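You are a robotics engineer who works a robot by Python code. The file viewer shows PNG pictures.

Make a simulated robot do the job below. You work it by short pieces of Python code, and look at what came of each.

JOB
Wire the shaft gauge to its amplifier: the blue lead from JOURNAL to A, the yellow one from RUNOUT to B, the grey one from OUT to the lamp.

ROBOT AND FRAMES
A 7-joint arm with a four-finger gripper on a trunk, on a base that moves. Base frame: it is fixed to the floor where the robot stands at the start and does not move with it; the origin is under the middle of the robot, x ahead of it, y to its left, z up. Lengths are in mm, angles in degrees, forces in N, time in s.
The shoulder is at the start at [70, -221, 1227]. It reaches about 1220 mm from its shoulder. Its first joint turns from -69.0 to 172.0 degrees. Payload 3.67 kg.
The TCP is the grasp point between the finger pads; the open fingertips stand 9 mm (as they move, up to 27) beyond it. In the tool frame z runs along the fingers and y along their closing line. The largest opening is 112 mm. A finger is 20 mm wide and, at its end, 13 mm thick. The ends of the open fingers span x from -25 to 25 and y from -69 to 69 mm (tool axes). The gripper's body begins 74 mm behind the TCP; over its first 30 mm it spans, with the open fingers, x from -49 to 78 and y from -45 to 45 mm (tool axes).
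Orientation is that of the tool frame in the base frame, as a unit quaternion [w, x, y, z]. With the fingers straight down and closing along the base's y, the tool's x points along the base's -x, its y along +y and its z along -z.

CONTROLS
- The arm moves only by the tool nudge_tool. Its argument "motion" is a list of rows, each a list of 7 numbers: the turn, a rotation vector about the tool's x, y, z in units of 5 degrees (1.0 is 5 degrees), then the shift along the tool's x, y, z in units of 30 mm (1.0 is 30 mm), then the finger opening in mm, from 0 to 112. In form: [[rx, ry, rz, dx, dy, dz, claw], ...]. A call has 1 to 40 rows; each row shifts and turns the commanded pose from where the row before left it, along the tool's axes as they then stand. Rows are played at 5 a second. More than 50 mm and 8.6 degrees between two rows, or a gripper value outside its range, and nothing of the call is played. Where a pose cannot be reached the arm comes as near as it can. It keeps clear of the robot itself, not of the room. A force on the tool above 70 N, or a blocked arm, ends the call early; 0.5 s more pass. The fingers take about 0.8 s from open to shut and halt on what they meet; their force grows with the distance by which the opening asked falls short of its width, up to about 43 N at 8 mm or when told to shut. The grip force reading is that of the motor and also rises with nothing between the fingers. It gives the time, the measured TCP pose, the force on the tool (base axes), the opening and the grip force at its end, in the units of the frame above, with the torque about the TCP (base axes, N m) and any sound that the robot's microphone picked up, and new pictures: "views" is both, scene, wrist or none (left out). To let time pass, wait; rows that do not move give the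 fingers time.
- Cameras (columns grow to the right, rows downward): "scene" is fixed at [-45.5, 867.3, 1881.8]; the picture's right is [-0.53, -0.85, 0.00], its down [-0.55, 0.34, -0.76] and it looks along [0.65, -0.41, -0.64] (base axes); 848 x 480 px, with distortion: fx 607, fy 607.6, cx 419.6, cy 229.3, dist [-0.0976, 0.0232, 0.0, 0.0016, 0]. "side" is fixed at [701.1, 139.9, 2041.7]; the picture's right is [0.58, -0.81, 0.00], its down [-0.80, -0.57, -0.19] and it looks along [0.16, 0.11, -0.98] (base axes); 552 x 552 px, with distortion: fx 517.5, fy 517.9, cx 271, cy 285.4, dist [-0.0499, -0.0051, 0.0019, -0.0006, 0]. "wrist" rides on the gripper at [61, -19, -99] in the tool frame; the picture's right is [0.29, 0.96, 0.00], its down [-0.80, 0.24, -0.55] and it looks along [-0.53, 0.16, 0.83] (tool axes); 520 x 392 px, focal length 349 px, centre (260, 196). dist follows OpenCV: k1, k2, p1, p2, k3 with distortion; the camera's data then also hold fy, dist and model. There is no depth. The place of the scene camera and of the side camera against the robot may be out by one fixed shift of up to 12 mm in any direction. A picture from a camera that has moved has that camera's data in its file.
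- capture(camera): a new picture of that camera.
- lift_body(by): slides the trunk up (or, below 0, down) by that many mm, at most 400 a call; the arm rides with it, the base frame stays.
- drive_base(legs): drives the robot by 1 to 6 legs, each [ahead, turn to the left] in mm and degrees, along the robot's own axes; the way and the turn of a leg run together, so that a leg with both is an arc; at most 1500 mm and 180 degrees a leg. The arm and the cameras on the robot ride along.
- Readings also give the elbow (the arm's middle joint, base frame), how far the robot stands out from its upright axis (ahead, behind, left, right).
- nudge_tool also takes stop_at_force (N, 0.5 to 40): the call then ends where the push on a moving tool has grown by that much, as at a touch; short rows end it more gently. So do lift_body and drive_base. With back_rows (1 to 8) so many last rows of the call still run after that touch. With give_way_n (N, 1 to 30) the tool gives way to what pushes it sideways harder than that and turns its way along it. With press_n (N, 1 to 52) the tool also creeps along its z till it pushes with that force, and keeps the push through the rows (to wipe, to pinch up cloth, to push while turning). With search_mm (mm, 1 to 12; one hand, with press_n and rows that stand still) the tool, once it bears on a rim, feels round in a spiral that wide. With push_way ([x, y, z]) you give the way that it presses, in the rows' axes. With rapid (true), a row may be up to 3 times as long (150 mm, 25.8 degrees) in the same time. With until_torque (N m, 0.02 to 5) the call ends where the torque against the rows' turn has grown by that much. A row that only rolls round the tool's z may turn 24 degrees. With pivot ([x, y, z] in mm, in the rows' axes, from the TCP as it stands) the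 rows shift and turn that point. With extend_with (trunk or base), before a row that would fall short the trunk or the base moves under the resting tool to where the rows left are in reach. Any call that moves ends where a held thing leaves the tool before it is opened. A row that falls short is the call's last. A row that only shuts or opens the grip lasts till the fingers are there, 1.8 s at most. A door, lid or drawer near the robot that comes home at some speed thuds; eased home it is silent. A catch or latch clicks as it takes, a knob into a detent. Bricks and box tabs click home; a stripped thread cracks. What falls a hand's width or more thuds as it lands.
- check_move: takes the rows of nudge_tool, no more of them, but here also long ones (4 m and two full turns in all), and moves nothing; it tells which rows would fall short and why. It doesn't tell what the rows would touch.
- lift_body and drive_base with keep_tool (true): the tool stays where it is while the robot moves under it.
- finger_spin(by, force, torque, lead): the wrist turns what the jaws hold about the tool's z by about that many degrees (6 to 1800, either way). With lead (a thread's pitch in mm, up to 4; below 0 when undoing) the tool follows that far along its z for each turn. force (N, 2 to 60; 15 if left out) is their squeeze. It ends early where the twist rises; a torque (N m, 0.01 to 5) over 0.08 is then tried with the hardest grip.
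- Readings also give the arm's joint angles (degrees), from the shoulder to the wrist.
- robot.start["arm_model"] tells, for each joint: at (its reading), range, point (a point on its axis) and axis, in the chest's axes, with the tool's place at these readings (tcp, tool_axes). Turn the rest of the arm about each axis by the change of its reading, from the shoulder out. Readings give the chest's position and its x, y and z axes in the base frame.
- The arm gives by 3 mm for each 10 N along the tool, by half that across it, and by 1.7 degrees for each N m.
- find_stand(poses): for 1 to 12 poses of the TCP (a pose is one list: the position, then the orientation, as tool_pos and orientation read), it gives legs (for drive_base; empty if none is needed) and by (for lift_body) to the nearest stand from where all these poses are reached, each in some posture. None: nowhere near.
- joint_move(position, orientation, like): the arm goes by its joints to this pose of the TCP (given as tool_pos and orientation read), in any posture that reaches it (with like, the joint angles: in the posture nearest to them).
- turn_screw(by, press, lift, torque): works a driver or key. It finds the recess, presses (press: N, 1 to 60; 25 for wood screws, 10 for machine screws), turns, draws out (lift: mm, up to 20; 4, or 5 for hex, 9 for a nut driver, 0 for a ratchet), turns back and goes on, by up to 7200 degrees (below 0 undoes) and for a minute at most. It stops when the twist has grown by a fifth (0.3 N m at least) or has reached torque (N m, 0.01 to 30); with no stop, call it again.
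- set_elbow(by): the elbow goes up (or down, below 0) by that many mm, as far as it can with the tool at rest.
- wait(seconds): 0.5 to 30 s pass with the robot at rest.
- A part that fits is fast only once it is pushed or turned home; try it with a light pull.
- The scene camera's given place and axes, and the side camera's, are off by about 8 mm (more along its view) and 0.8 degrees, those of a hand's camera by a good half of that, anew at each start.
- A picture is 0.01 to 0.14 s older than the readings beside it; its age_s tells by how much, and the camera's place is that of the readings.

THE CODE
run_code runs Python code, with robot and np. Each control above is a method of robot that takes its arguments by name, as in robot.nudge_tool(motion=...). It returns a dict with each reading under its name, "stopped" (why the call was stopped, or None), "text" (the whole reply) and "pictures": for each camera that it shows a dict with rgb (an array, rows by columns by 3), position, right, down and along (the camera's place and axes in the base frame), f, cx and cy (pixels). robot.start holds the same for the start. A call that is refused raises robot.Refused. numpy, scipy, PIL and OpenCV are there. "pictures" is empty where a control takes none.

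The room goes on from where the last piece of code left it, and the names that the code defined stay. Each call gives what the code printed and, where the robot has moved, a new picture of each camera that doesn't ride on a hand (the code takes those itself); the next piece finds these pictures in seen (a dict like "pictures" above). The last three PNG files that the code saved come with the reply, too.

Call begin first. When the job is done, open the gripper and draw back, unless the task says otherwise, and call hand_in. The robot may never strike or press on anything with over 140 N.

Request:
begin()

```text
The code runs in /workdir/runs/start0.
time: 0.0
tool_pos: [438.6, 311.4, 1194.7]
orientation: [0.0, 0.002, 1.0, 0.0]
ft_force: [-0.8, -0.4, 0.8]
moment: [0.0, 0.02, 0.01]
grip_width: 111.7
grip_force: 0.0
joint angles: [121.5, -3.0, 86.4, 103.9, 119.8, 78.2, -77.2]
elbow: [511.7, -160.1, 1495.9]
trunk travel left (down, up): [-675.0, 165.0]
robot x, y, heading: [0.9, -2.0, -0.1]
stands out: [602.0, 280.0, 390.0, 300.0]
chest position: [-0.4, 0.3, 1226.8]
chest axes: [[1.0, 0.0, -0.0002], [0.0, 1.0, 0.0001], [0.0002, -0.0001, 1.0]]
at 0 s; pictures: scene, side
```

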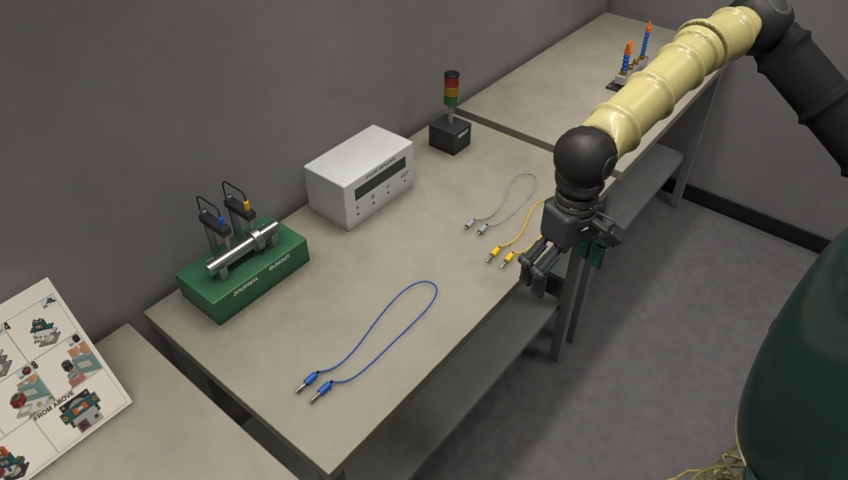

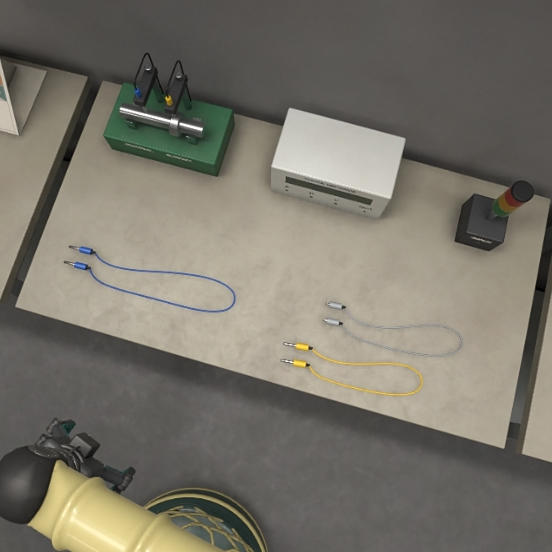

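```python
from PIL import Image
import cv2, json
s=robot.start
for k,v in s.items():
    if k!='pictures': print(k, v)
for k,p in s['pictures'].items():
    print(k,{a:b for a,b in p.items() if a!='rgb'})
def crop(img,box,scale,name):
    im=Image.fromarray(img).crop(box); im=im.resize((int(im.width*scale),int(im.height*scale)),Image.LANCZOS); im.save(name)
crop(s['pictures']['scene']['rgb'],(150,50,560,330),3,'a.png')
crop(s['pictures']['side']['rgb'],(0,30,552,450),2.5,'b.png')
w=robot.capture(camera='wrist')
print({a:b for a,b in w['pictures']['wrist'].items() if a!='rgb'})
Image.fromarray(w['pictures']['wrist']['rgb']).save('c.png')
```

```text
stopped None
text time: 0.0
tool_pos: [438.6, 311.4, 1194.7]
orientation: [0.0, 0.002, 1.0, 0.0]
ft_force: [-0.8, -0.4, 0.8]
moment: [0.0, 0.02, 0.01]
grip_width: 111.7
grip_force: 0.0
joint angles: [121.5, -3.0, 86.4, 103.9, 119.8, 78.2, -77.2]
elbow: [511.7, -160.1, 1495.9]
trunk travel left (down, up): [-675.0, 165.0]
robot x, y, heading: [0.9, -2.0, -0.1]
stands out: [602.0, 280.0, 390.0, 300.0]
chest position: [-0.4, 0.3, 1226.8]
chest axes: [[1.0, 0.0, -0.0002], [0.0, 1.0, 0.0001], [0.0002, -0.0001, 1.0]]
time 0.0
tool_pos [438.6, 311.4, 1194.7]
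orientation [0.0, 0.002, 1.0, 0.0]
ft_force [-0.8, -0.4, 0.8]
moment [0.0, 0.02, 0.01]
grip_width 111.7
grip_force 0.0
joint angles [121.5, -3.0, 86.4, 103.9, 119.8, 78.2, -77.2]
elbow [511.7, -160.1, 1495.9]
trunk travel left (down, up) [-675.0, 165.0]
robot x, y, heading [0.9, -2.0, -0.1]
stands out [602.0, 280.0, 390.0, 300.0]
chest position [-0.4, 0.3, 1226.8]
chest axes [[1.0, 0.0, -0.0002], [0.0, 1.0, 0.0001], [0.0002, -0.0001, 1.0]]
arm_model {'at': [121.54, -3.05, 86.35, 103.85, 119.82, 78.18, -77.23], 'range': [[-66.0, 170.0], [-23.0, 147.0], [-147.0, 147.0], [2.0, 144.0], [-164.0, 164.0], [-115.0, 115.0], [-172.0, 172.0]], 'point': [[69.8, -136.1, 0.1], [69.8, -221.4, 0.1], [202.6, -213.1, 81.6], [511.9, -157.3, 268.8], [508.9, 0.0, 255.2], [438.6, 311.6, 188.4], [438.7, 311.6, 133.4]], 'axis': [[0.0, -1.0, 0.0001], [0.5232, 0.0, -0.8522], [0.851, 0.0532, 0.5224], [-0.525, 0.0635, 0.8487], [-0.2154, 0.9548, -0.2047], [-0.9755, -0.2202, -0.0009], [0.0009, 0.0004, -1.0]], 'slides': [False, False, False, False, False, False, False], 'tcp': [438.8, 311.7, -33.1], 'tool_axes': [[-1.0, 0.0009, -0.0009], [0.0009, 1.0, 0.0004], [0.0009, 0.0004, -1.0]]}
scene {'position': array([ -45.5,  867.3, 1881.8]), 'right': array([-0.5321, -0.8467,  0.    ]), 'down': array([-0.5458,  0.343 , -0.7645]), 'along': array([ 0.6473, -0.4068, -0.6446]), 'f': 607.0, 'cx': 419.6, 'cy': 229.3, 'fy': 607.6, 'dist': array([-0.0976,  0.0232,  0.    ,  0.0016,  0.    ]), 'model': 'radial', 'age_s': 0.097}
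wrist {'position': array([ 378.6,  293.5, 1293.1]), 'right': array([-2.863e-01,  9.582e-01,  8.000e-04]), 'down': array([0.7981, 0.2381, 0.5535]), 'along': array([ 0.5301,  0.1591, -0.8328]), 'f': 349.2, 'cx': 260.0, 'cy': 196.0, 'age_s': 0.118}
side {'position': array([ 701.1,  139.9, 2041.7]), 'right': array([ 0.5816, -0.8135,  0.    ]), 'down': array([-0.7983, -0.5707, -0.1925]), 'along': array([ 0.1566,  0.1119, -0.9813]), 'f': 517.5, 'cx': 271.0, 'cy': 285.4, 'fy': 517.9, 'dist': array([-0.0499, -0.0051,  0.0019, -0.0006,  0.    ]), 'model': 'radial', 'age_s': 0.119}
{'position': array([ 378.6,  293.5, 1293.1]), 'right': array([-2.863e-01,  9.582e-01,  8.000e-04]), 'down': array([0.7981, 0.2381, 0.5535]), 'along': array([ 0.5301,  0.1591, -0.8328]), 'f': 349.2, 'cx': 260.0, 'cy': 196.0, 'age_s': 0.118}
at 0 s; pictures: a.png, b.png, c.png
```

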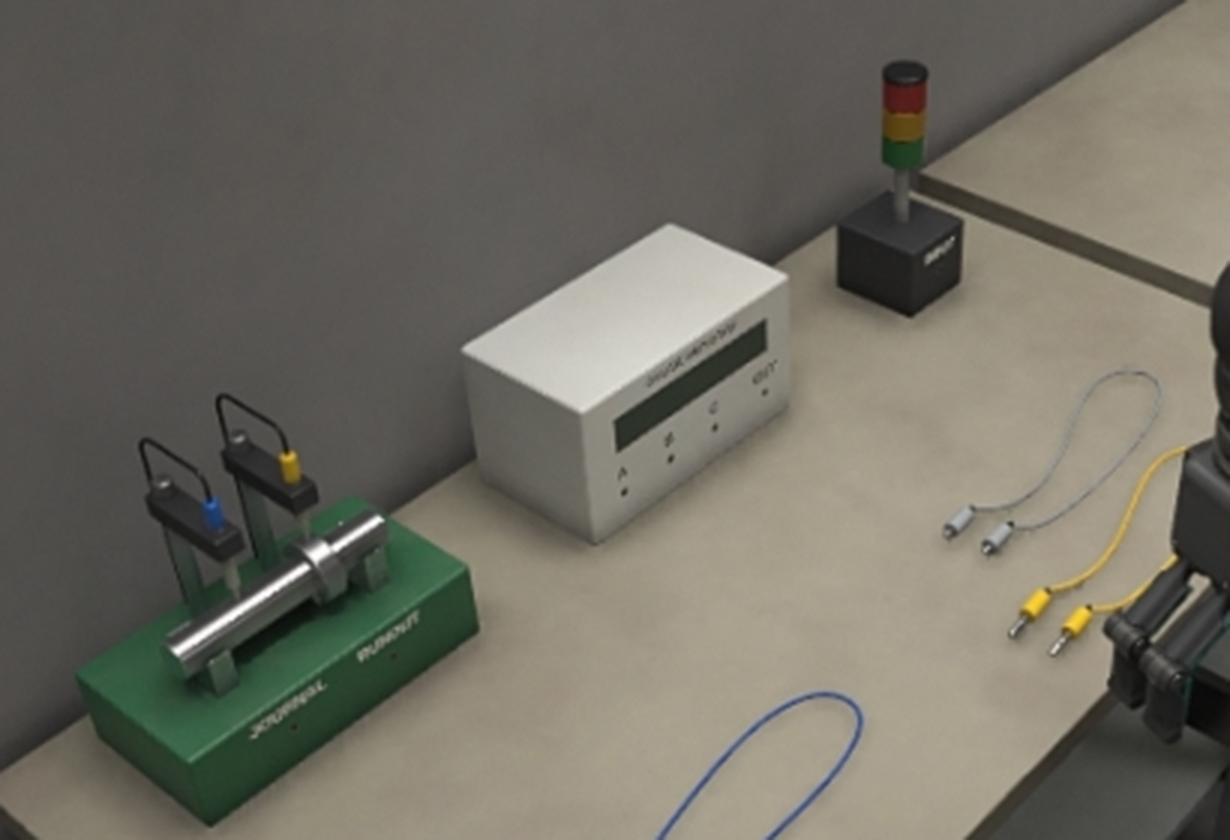

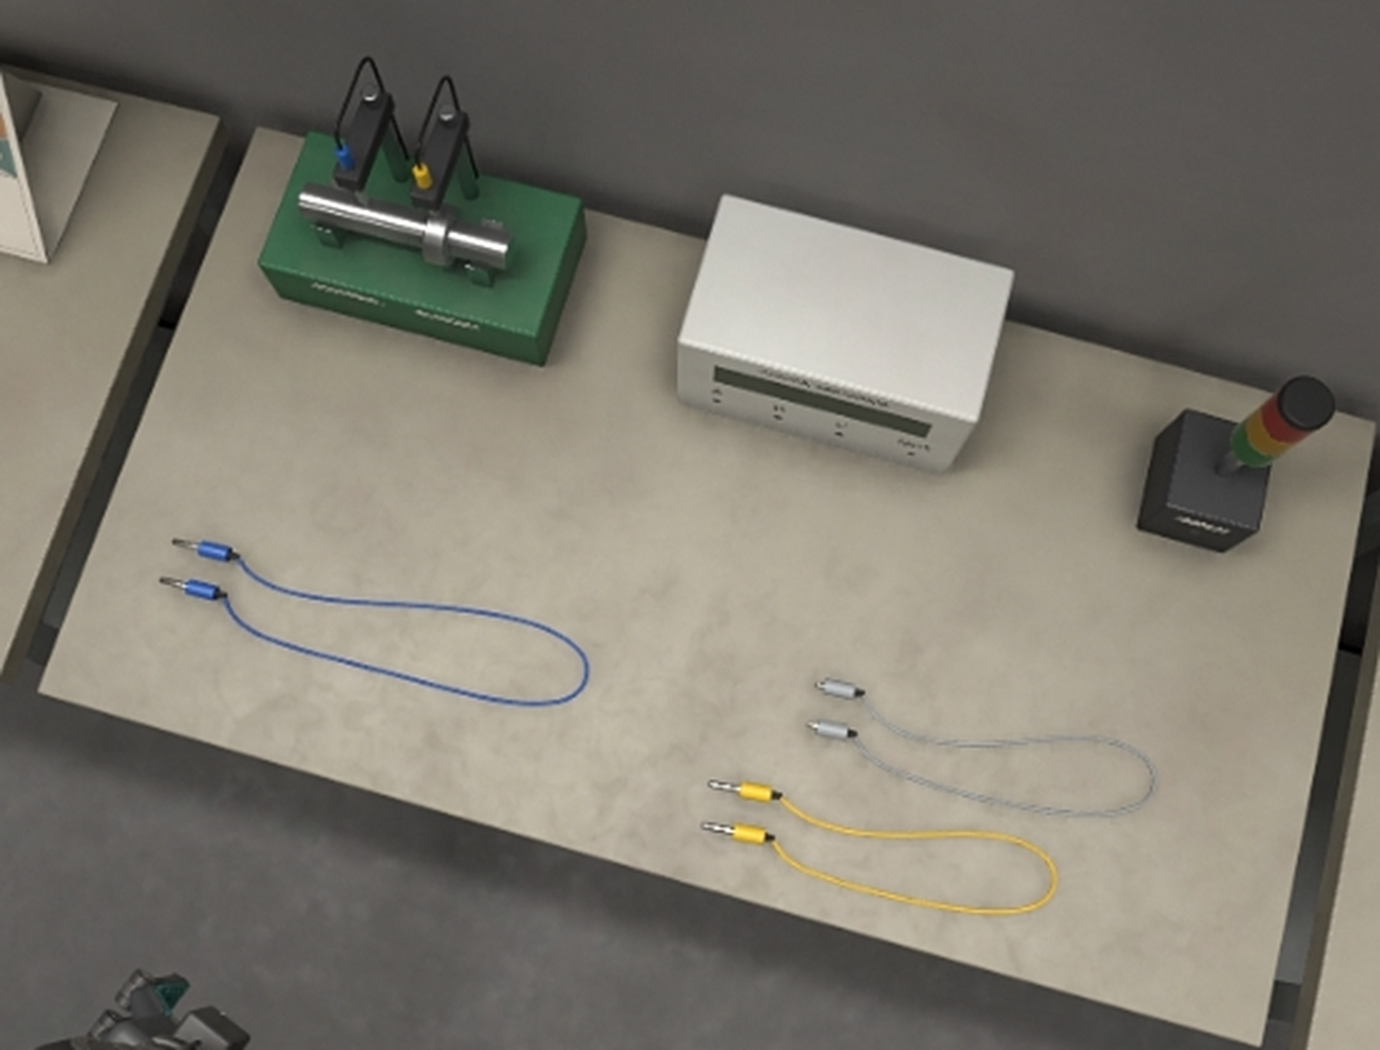

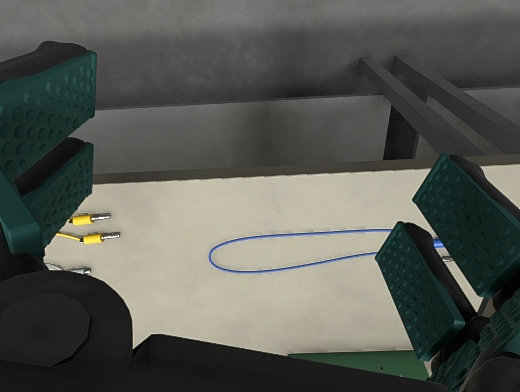

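```python
from scipy.spatial.transform import Rotation as Rot
np.set_printoptions(precision=2,suppress=True,linewidth=150)
def Kd(c):
    K=np.array([[c['f'],0,c['cx']],[0,c.get('fy',c['f']),c['cy']],[0,0,1.]]); d=np.array(c.get('dist',np.zeros(5)),float); return K,d
def Rc(c): return np.array([c['right'],c['down'],c['along']],float).T
def ray(c,uv):
    K,d=Kd(c); p=cv2.undistortPoints(np.array([[uv]],float),K,d)[0,0]
    v=Rc(c)@np.array([p[0],p[1],1]); return np.array(c['position'],float),v/np.linalg.norm(v)
def proj(c,P):
    K,d=Kd(c); q=(np.atleast_2d(P)-c['position'])@Rc(c)
    return cv2.projectPoints(q.astype(float),np.zeros(3),np.zeros(3),K,d)[0].reshape(-1,2).squeeze()
def tri(obs):
    A=np.zeros((3,3));b=np.zeros(3);rs=[ray(c,uv) for c,uv in obs]
    for o,v in rs:
        M=np.eye(3)-np.outer(v,v);A+=M;b+=M@o
    P=np.linalg.solve(A,b)
    return P,np.array([np.linalg.norm(np.cross(P-o,v)) for o,v in rs])
def onz(c,uv,z):
    o,v=ray(c,uv); return o+v*(z-o[2])/v[2]
SC=s['pictures']['scene'];SD=s['pictures']['side']
a=lambda x,y:(150+x/3-.33,50+y/3-.33)
b=lambda x,y:(x/2.5-.3,30+y/2.5-.3)
pts={'A':(a(624,492),b(716,400)),'B':(a(670,459),b(778,417)),'C':(a(715,427),b(839,434)),'OUT':(a(765,392),b(911,453)),
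'ampTL':(a(583,412),b(679,341)),'ampTR':(a(788,275),b(975,421)),'ampBL':(a(596,543),b(679,402)),'ampbackL':(a(463,350),b(724,195)),'ampbackR':(a(670,224),b(1014,271)),
'gTL':(a(196,762),b(259,263)),'gTR':(a(468,566),b(537,335)),'gBR':(a(479,629),b(544,365)),'gBL':(a(210,825),b(281,297)),
'lampBL':(a(909,316),b(1137,528)),'lampBR':(a(961,280),b(1224,551)),'lamptop':(a(905,70),b(1306,402)),
'grey1':(a(960,520),b(840,689)),'grey2':(a(997,537),b(833,730)),'y1':(a(1036,603),b(757,792)),'y2':(a(1077,620),b(749,833)),
'b1':((311,378),b(214,550)),'b2':((325,388),b(202,589)),'tableFL':((330,473),b(39,691)),'tableBL':((145,313),b(258,127))}
for k,(u,v) in pts.items(): print(k,*tri([(SC,u),(SD,v)]))
```

```text
A [1076.49  362.61  912.55] [11.45 11.45]
B [1096.36  306.81  912.07] [11.41 11.41]
C [1114.58  251.42  913.51] [11.87 11.87]
OUT [1137.06  186.86  913.88] [12.86 12.86]
ampTL [1066.21  397.28 1017.33] [11.14 11.14]
ampTR [1149.17  153.6  1021.77] [12.76 12.76]
ampBL [1066.3   397.29  878.18] [11.16 11.16]
ampbackL [1198.85  444.07 1019.52] [11.15 11.15]
ampbackR [1282.24  199.91 1023.65] [12.66 12.66]
gTL [932.85 778.77 942.83] [10.53 10.53]
gTR [1024.25  525.95  942.4 ] [10.09 10.09]
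gBR [1023.42  525.87  874.89] [10.42 10.42]
gBL [934.11 781.2  873.47] [7.89 7.89]
lampBL [1212.58  -25.09  880.54] [13.85 13.85]
lampBR [1238.78 -104.93  882.97] [16.42 16.42]
lamptop [1265.97  -47.17 1121.25] [14.29 14.29]
grey1 [926.09 117.06 876.96] [12.61 12.61]
grey2 [892.25 101.46 874.33] [12.07 12.07]
y1 [806.17 125.57 874.98] [12.09 12.09]
y2 [771.85 110.3  874.98] [12.43 12.43]
b1 [697.79 669.04 874.95] [9.25 9.25]
b2 [662.21 655.1  873.25] [9.24 9.24]
tableFL [498.12 724.46 862.58] [7.94 7.94]
tableBL [1064.67  919.65  870.08] [10.15 10.15]
at 0 s; pictures: none, as the robot has not moved
```

```python
def q2R(q): return Rot.from_quat([q[1],q[2],q[3],q[0]]).as_matrix()
def R2q(R):
    q=Rot.from_matrix(R).as_quat(); return [float(q[3]),float(q[0]),float(q[1]),float(q[2])]
class St: pass
st=St(); st.r=s; st.claw=112
def upd(r):
    if 'tool_pos' in r: st.r=r
    return r
def pose(r=None):
    r=r or st.r; return np.array(r['tool_pos'],float),q2R(r['orientation'])
def brief(r=None):
    r=r or st.r
    print('t',r['time'],'pos',r['tool_pos'],'q',r['orientation'],'F',r['ft_force'],'M',r['moment'],'w',r['grip_width'],'gf',r['grip_force'],'J',r['joint angles'],'stop',r['stopped'])
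def nud(rows,**k):
    rows=[[float(x) for x in r] for r in rows]
    r=upd(robot.nudge_tool(motion=rows,**k)); st.claw=rows[-1][6]; return r
def grip(w,n=4,**k):
    return nud([[0,0,0,0,0,0,w]]*n,**k)
def cap(cam='wrist'):
    return robot.capture(camera=cam)['pictures'][cam]
def save(p,name,scale=2,box=None):
    img=p['rgb'] if isinstance(p,dict) else p
    crop(img,box or (0,0,img.shape[1],img.shape[0]),scale,name)
ims=[]
for w_ in (40,14,0):
    r=grip(w_,views='wrist'); brief(); ims.append(r['pictures']['wrist']['rgb'])
print(r['text'])
save(np.vstack([np.hstack(ims[:2]),np.hstack([ims[2],ims[2]*0])]),'a.png',1.5)
save(cap('scene'),'b.png',5,(490,140,650,320))
```

```text
t 1.6 pos [438.7, 311.1, 1194.2] q [0.0, 0.002, 1.0, 0.0] F [0.6, -0.4, 0.1] M [-0.04, 0.02, 0.01] w 40.2 gf 0.0 J [121.5, -3.0, 86.3, 103.9, 119.8, 78.2, -77.2] stop None
t 3.0 pos [438.9, 311.0, 1195.1] q [0.0, 0.002, 1.0, 0.0] F [0.0, -0.6, 0.1] M [0.03, 0.03, 0.01] w 13.8 gf 0.1 J [121.5, -3.0, 86.4, 103.8, 119.9, 78.3, -77.3] stop None
t 4.2 pos [438.4, 311.4, 1194.7] q [-0.001, 0.002, 1.0, 0.0] F [0.1, -0.2, 0.1] M [-0.01, -0.01, -0.01] w 0.1 gf 34.1 J [121.5, -3.1, 86.4, 103.8, 119.9, 78.2, -77.2] stop None
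time: 4.2
tool_pos: [438.4, 311.4, 1194.7]
orientation: [-0.001, 0.002, 1.0, 0.0]
ft_force: [0.1, -0.2, 0.1]
mean force: [0.0, -0.13, -0.04]
moment: [-0.01, -0.01, -0.01]
grip_width: 0.1
grip_force: 34.1
joint angles: [121.5, -3.1, 86.4, 103.8, 119.9, 78.2, -77.2]
elbow: [512.3, -157.5, 1495.1]
joints allow a turn about the tool's z of: [280.0, -100.0]
trunk travel left (down, up): [-675.0, 165.0]
robot x, y, heading: [0.9, -2.0, -0.1]
stands out: [602.0, 280.0, 362.0, 300.0]
chest position: [-0.4, 0.3, 1226.8]
chest axes: [[1.0, 0.0, -0.0002], [0.0, 1.0, 0.0001], [0.0002, -0.0001, 1.0]]
at 4 s; pictures: scene, side, a.png, b.png
```

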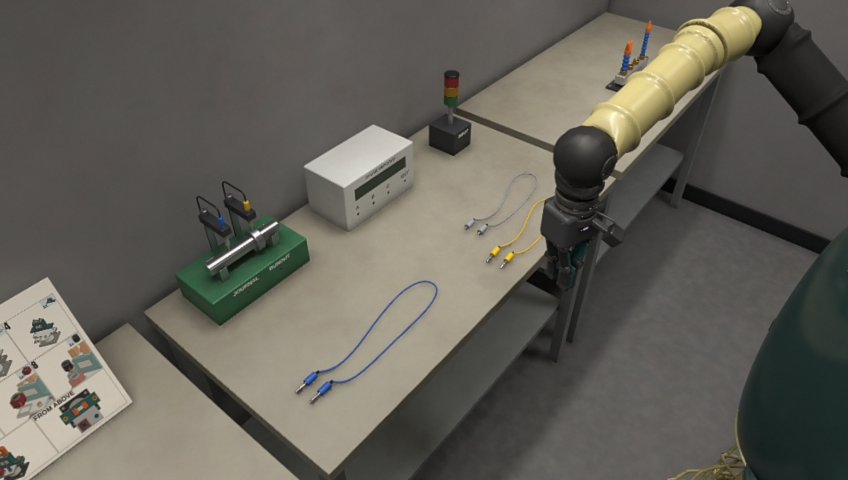

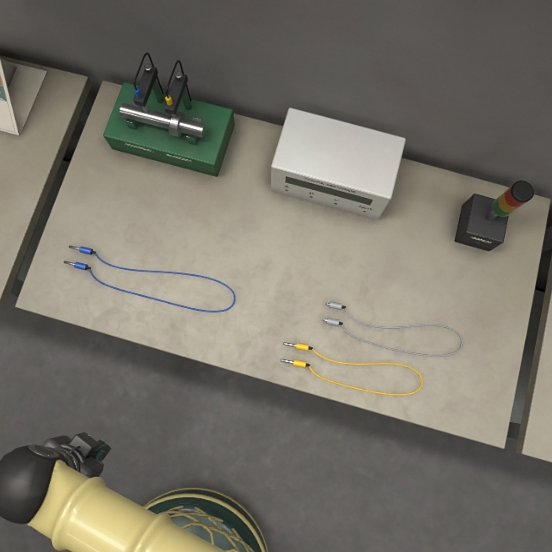

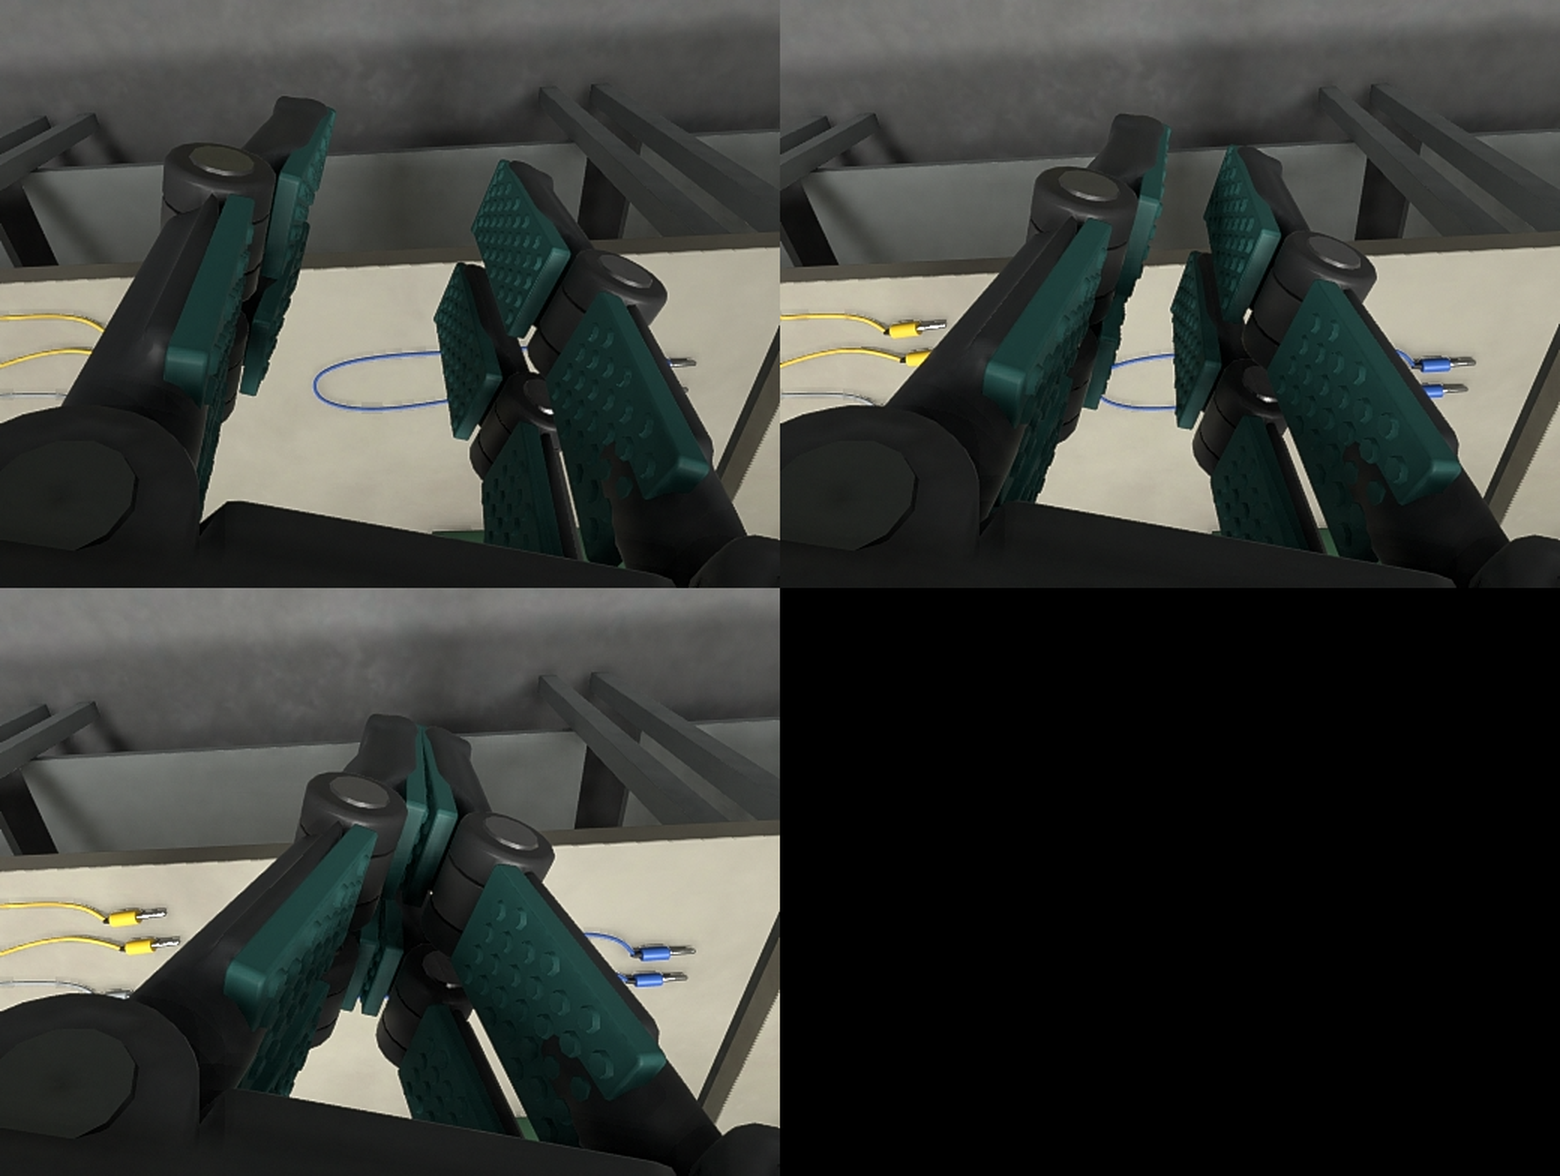

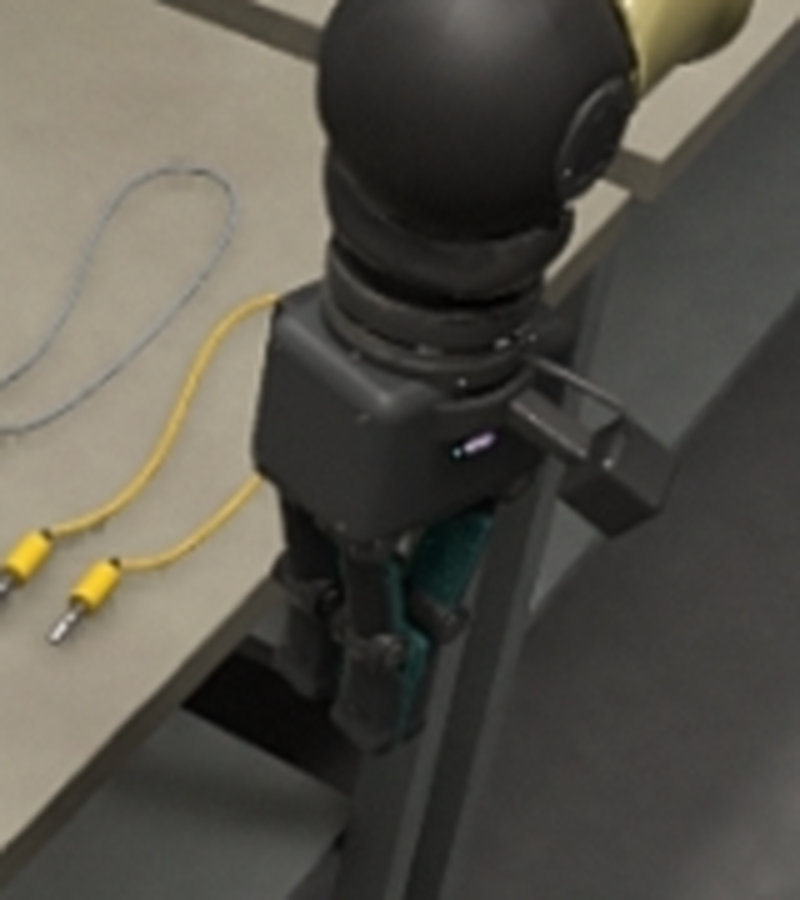

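```python
w=cap(); p,R=pose()
CT={'position':R.T@(w['position']-p),'right':R.T@w['right'],'down':R.T@w['down'],'along':R.T@w['along'],'f':w['f'],'cx':w['cx'],'cy':w['cy']}
print(CT)
def ony(c,uv,y):
    o,v=ray(c,uv); return o+v*(y-o[1])/v[1]
for y,L in ((20,[(500,160),(471,225),(458,264),(435,320),(553,255),(508,335),(487,375),(453,437)]),(7,[(452,147),(423,213),(410,252),(392,311)]),(56,[(441*1.5,154*1.5),(413*1.5,201*1.5),(398*1.5,222*1.5),(376*1.5,256*1.5)])):
    for u in L: print(y,ony(CT,(u[0]/1.5-.17,u[1]/1.5-.17),y))
save(ims[0],'a.png',3)
```

```text
{'position': array([ 60.03, -18.04, -98.48]), 'right': array([ 0.29,  0.96, -0.  ]), 'down': array([-0.8 ,  0.24, -0.55]), 'along': array([-0.53,  0.16,  0.83]), 'f': 349.2, 'cx': 260.0, 'cy': 196.0}
20 [26.37 20.   25.33]
20 [ 7.75 20.   26.18]
20 [-2.71 20.   23.04]
20 [-21.35  20.    21.93]
20 [ 27.17  20.   -22.92]
20 [  9.27  20.   -22.39]
20 [ -0.79  20.   -22.64]
20 [-19.37  20.   -22.49]
7 [26.96  7.   21.8 ]
7 [ 6.96  7.   27.08]
7 [-4.15  7.   25.34]
7 [-20.82   7.    20.35]
56 [26.57 56.    7.69]
56 [ 7.45 56.    6.28]
56 [-3.09 56.    6.86]
56 [-21.22  56.     6.63]
at 4 s; pictures: a.png
```

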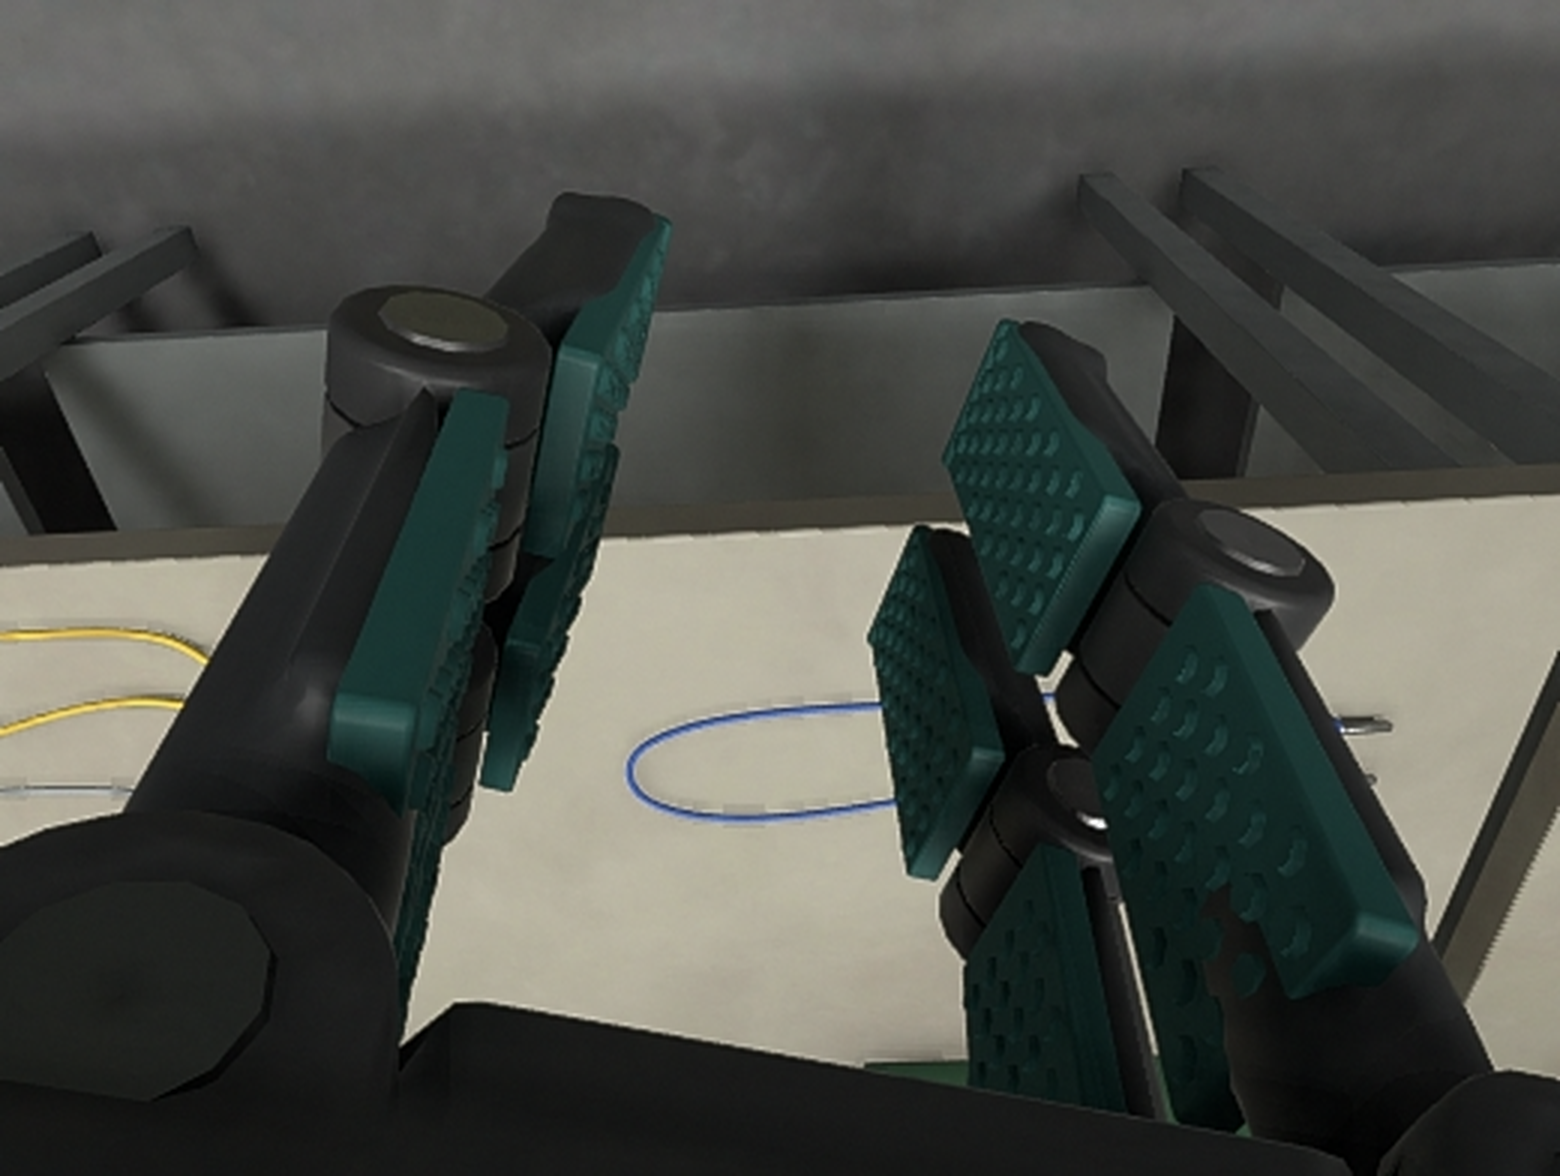

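```python
grip(112,n=1)
r=upd(robot.drive_base(legs=[[0,41],[310,0],[0,-22]])); print(r['text'])
```

```text
time: 10.8
tool_pos: [557.2, 631.5, 1195.1]
orientation: [-0.001, -0.157, 0.988, 0.0]
ft_force: [0.0, 0.3, -1.3]
moment: [-0.01, 0.01, -0.01]
grip_width: 111.5
grip_force: 0.2
joint angles: [121.5, -3.0, 86.4, 103.8, 119.9, 78.3, -77.3]
elbow: [770.2, 211.1, 1496.3]
trunk travel left (down, up): [-675.0, 165.0]
robot x, y, heading: [237.6, 201.7, 18.1]
stands out: [602.0, 280.0, 389.0, 300.0]
chest position: [235.9, 199.4, 1226.8]
chest axes: [[0.9508, 0.3097, -0.0001], [-0.3097, 0.9508, 0.0005], [0.0003, -0.0004, 1.0]]
at 11 s; pictures: scene, side
```

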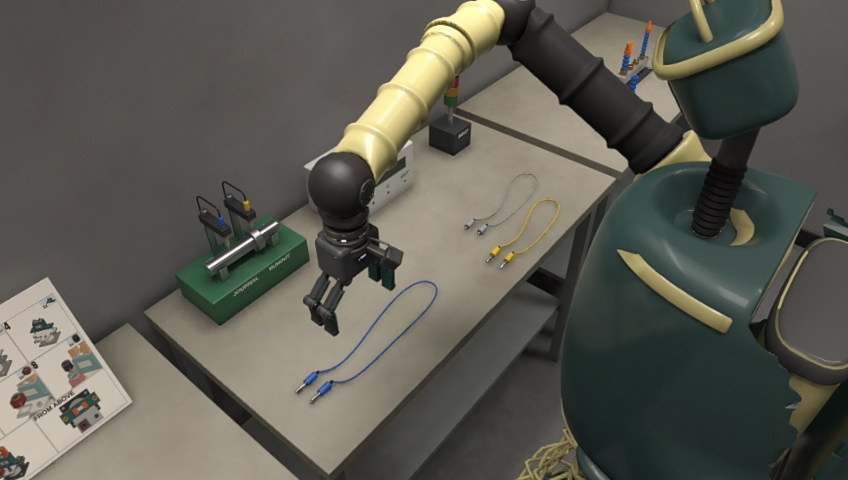

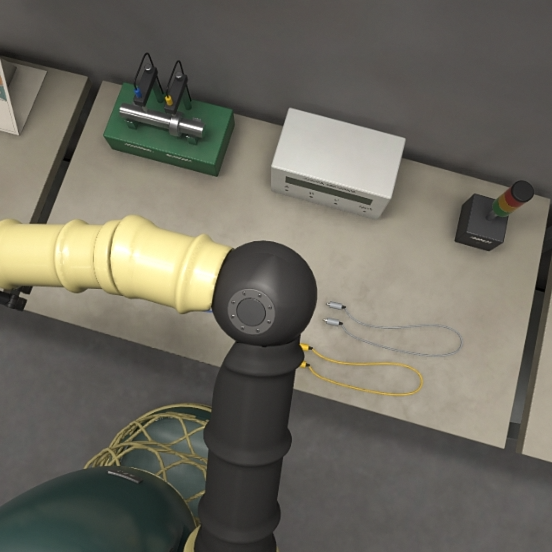

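```python
ANG=19.1
def Rz(d): return Rot.from_euler('z',d,degrees=True).as_matrix()
def Ry(d): return Rot.from_euler('y',d,degrees=True).as_matrix()
def Rx(d): return Rot.from_euler('x',d,degrees=True).as_matrix()
RB=Rz(ANG)
def W(u,v=None,z=None):
    return RB@(np.array(u,float) if v is None else np.array([u,v,z],float))
def Bn(P): return RB.T@np.array(P,float)
R0=np.diag([-1.,1,-1])
def ori(yaw=0,tilt=0,roll=0):
    # yaw: heading of tool -x in the bench frame; tilt>0: fingers point forward; roll about heading axis
    return RB@Rz(yaw)@Rx(roll)@Ry(-tilt)@R0
def rows_to(P,R,claw=None,step=30,astep=6,frm=None,nmin=1):
    p0,R0_=frm or pose(); claw=st.claw if claw is None else claw
    rv=Rot.from_matrix(R0_.T@R).as_rotvec(); d=np.array(P,float)-p0
    n=max(nmin,int(np.ceil(np.linalg.norm(d)/step)),int(np.ceil(np.degrees(np.linalg.norm(rv))/astep)))
    rows=[];Rk=R0_.copy();dR=Rot.from_rotvec(rv/n).as_matrix()
    for i in range(n):
        rows.append([*(np.degrees(rv/n)/5),*(Rk.T@d/n/30),claw]); Rk=Rk@dR
    return rows
def err(P,R):
    p,Rm=pose(); return np.array(P)-p,np.degrees(Rot.from_matrix(R@Rm.T).as_rotvec())
def go(P,R=None,claw=None,step=30,astep=6,check=True,fix=0,**k):
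    R=pose()[1] if R is None else R
    rows=rows_to(P,R,claw,step,astep)
    for i in range(0,len(rows),40):
        r=nud(rows[i:i+40],**k)
        if r['stopped']: print('STOPPED',r['stopped']); return r
    for i in range(fix):
        r=nud(rows_to(P,R,claw),**k)
    e,ea=err(P,R)
    if check and (np.linalg.norm(e)>3 or np.linalg.norm(ea)>1.5): print('ERR',e,ea,r['text'])
    return r
def chk(P,R,frm=None):
    rows=rows_to(P,R,frm=frm,step=100,astep=15)
    return robot.check_move(motion=[[float(x) for x in r] for r in rows])['text']
def info():
    p,R=pose(); print('bench',Bn(p),'F',Bn(st.r['ft_force']),'w',st.r['grip_width'],'gf',st.r['grip_force'],'J',st.r['joint angles'],'elb',Bn(st.r['elbow']),st.r['stopped'])
shots=[]
def shot(tag=''):
    r=robot.capture(camera='wrist'); c=dict(r['pictures']['wrist']); 
    upd(r); c['p'],c['R']=pose(); c['tag']=tag; shots.append(c); print('shot',len(shots)-1,tag); return c
info()
print(chk(W(860,400,1030),ori(0,0)))
r=go(W(860,400,1030),ori(0,0)); info()
c=shot('blue'); save(c,'a.png',2.5)
print(robot.capture(camera='wrist')['text'])
```

```text
bench [ 733.16  414.41 1195.1 ] F [ 0.1   0.28 -1.3 ] w 111.5 gf 0.2 J [121.5, -3.0, 86.4, 103.8, 119.9, 78.3, -77.3] elb [ 796.88  -52.54 1496.3 ] None
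every row is in reach
ERR [1.67 0.39 3.  ] [-0.17 -0.38 -0.01] time: 12.7
tool_pos: [680.1, 659.0, 1027.0]
orientation: [-0.003, -0.166, 0.986, 0.002]
ft_force: [0.7, -0.5, -0.2]
moment: [0.01, -0.01, -0.04]
grip_width: 111.5
grip_force: 0.0
joint angles: [109.7, -2.7, 73.6, 96.8, 108.7, 71.2, -87.4]
elbow: [819.2, 219.5, 1392.4]
joints allow a turn about the tool's z of: [200.0, -80.0]
trunk travel left (down, up): [-675.0, 165.0]
robot x, y, heading: [237.7, 201.7, 18.2]
stands out: [655.0, 280.0, 377.0, 300.0]
chest position: [236.5, 199.8, 1226.6]
chest axes: [[0.9506, 0.3103, 0.0001], [-0.3103, 0.9506, -0.0001], [-0.0001, 0.0001, 1.0]]
bench [ 858.3   400.18 1027.  ] F [ 0.5 -0.7 -0.2] w 111.5 gf 0.0 J [109.7, -2.7, 73.6, 96.8, 108.7, 71.2, -87.4] elb [ 845.93  -60.64 1392.4 ] None
shot 0 blue
taken
at 13 s; pictures: scene, side, a.png
```

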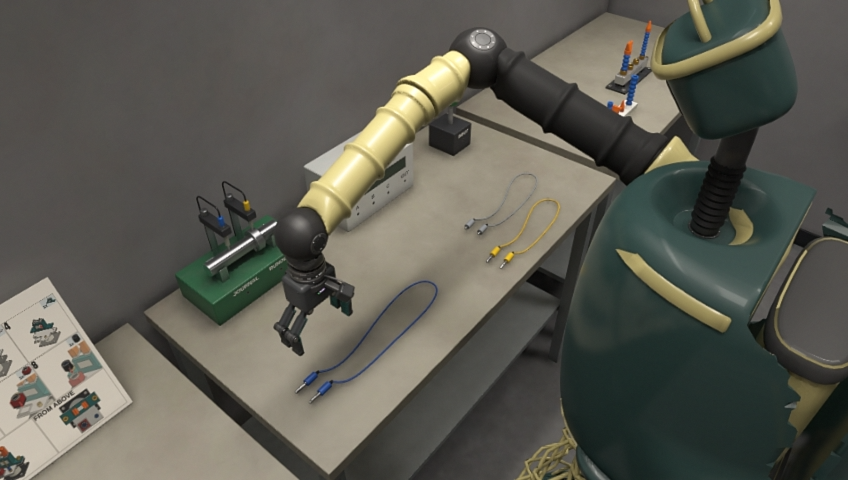

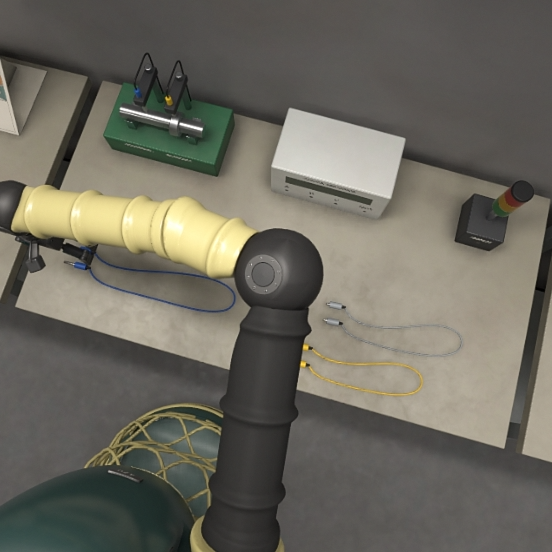

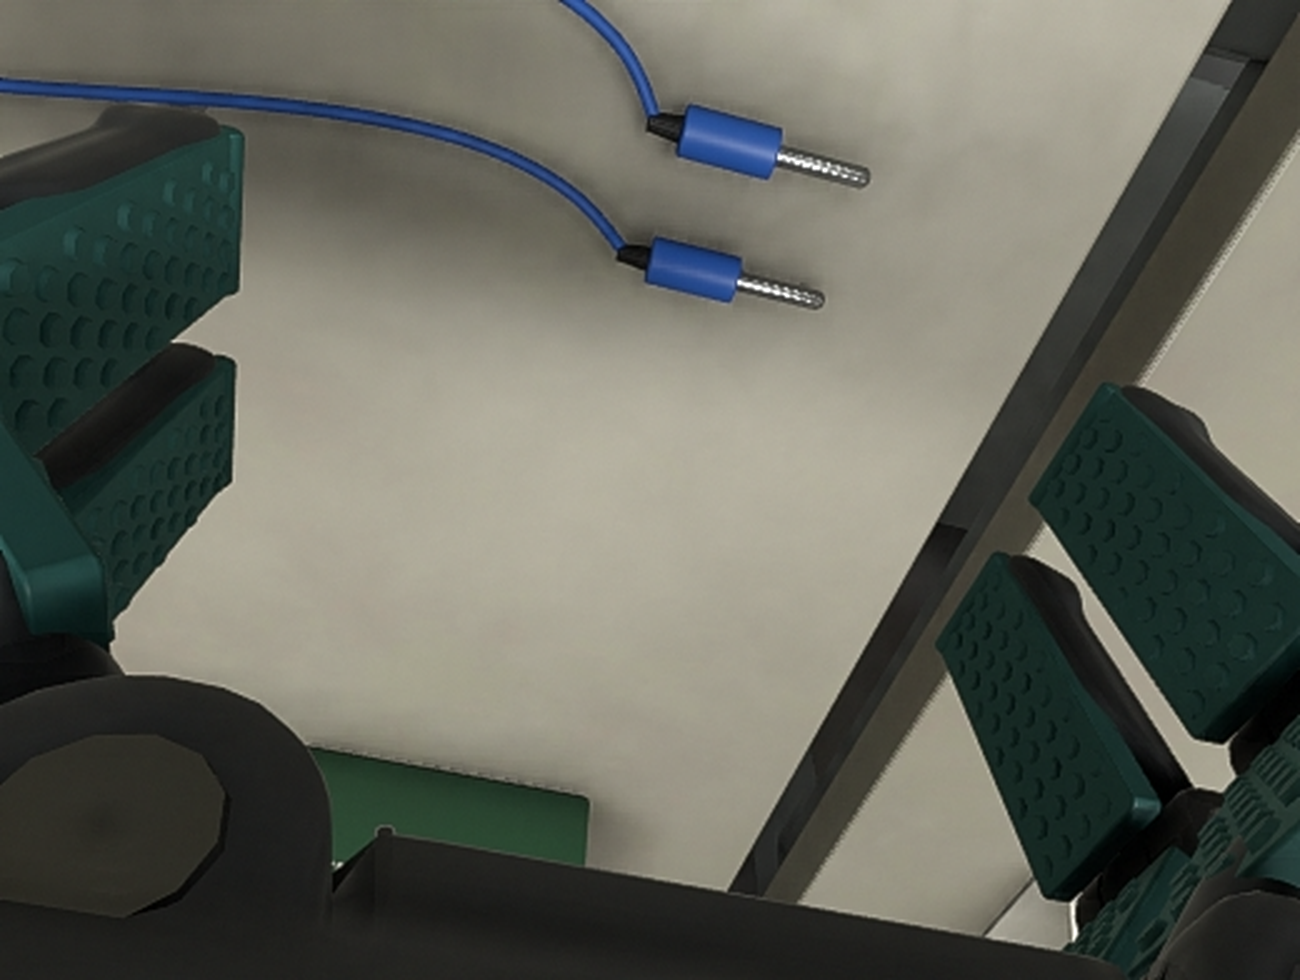

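```python
def settle(): return upd(robot.wait(seconds=0.6))
settle(); info()
print((np.array(st.r['tool_pos'])))
c=shots[0]; print(Bn(c['position']))
def view(u,v,z,yaw=0,tilt=0,roll=0,tag=''):
    r=go(W(u,v,z),ori(yaw,tilt,roll),check=False); e1=err(W(u,v,z),ori(yaw,tilt,roll)); settle(); print(e1,err(W(u,v,z),ori(yaw,tilt,roll))); info(); return shot(tag)
def sheet(cs,name,scale=1.5,nc=2):
    ims=[c['rgb'] if isinstance(c,dict) else c for c in cs]
    while len(ims)%nc: ims.append(ims[0]*0)
    save(np.vstack([np.hstack(ims[i:i+nc]) for i in range(0,len(ims),nc)]),name,scale)
cs=[view(830,400,950,0,0,tag='blue'),view(860,390,950,60,0,tag='blue'),view(1020,330,960,0,10,tag='gauge'),view(1040,290,935,0,25,tag='gauge')]
sheet(cs,'a.png')
```

```text
bench [ 858.42  399.93 1027.3 ] F [ 0.22 -0.29  0.9 ] w 111.5 gf 0.1 J [109.8, -2.7, 73.6, 96.9, 108.6, 71.1, -87.3] elb [ 845.93  -60.64 1392.4 ] None
[ 680.3  658.8 1027.3]
[ 797.86  383.33 1128.1 ]
(array([-2.18, -1.03, -2.5 ]), array([-0.11, -0.02,  0.1 ])) (array([-2.38, -0.83, -3.  ]), array([-0.11, -0.02,  0.1 ]))
bench [832.52 400.01 953.  ] F [ 0.76  0.37 -0.1 ] w 111.5 gf 0.1 J [106.2, -4.5, 69.5, 99.7, 103.5, 66.2, -82.5] elb [ 854.81  -44.46 1357.7 ] None
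shot 1 blue
(array([0.54, 0.34, 3.2 ]), array([ 0.25,  0.06, -0.35])) (array([0.54, 0.54, 3.1 ]), array([ 0.16, -0.02, -0.19]))
bench [859.31 389.67 946.9 ] F [-0.35  0.23 -0.3 ] w 111.5 gf 0.0 J [101.9, -2.2, 72.2, 97.7, 100.0, 70.8, -144.9] elb [ 865.27  -67.44 1321.4 ] None
shot 2 blue
(array([-0.23, -0.  , -0.4 ]), array([-0.19, -0.03,  0.14])) (array([ 0.17, -0.  , -0.5 ]), array([-0.08,  0.11,  0.02]))
bench [1019.84  330.06  960.5 ] F [-0.02  0.85  1.  ] w 111.5 gf 0.2 J [105.0, 2.1, 66.5, 88.6, 95.9, 66.6, -96.7] elb [ 865.44 -106.66 1345.7 ] None
shot 3 gauge
(array([-0.45, -0.56, -1.8 ]), array([-0.04,  0.16,  0.01])) (array([ 0.05, -0.76, -2.3 ]), array([0.05, 0.18, 0.14]))
bench [1040.2   290.73  937.3 ] F [-0.54 -0.03 -1.1 ] w 111.5 gf 0.1 J [107.8, 3.7, 59.4, 96.7, 77.6, 59.9, -82.7] elb [ 856.11 -123.22 1370.3 ] None
shot 4 gauge
at 23 s; pictures: scene, side, a.png
```

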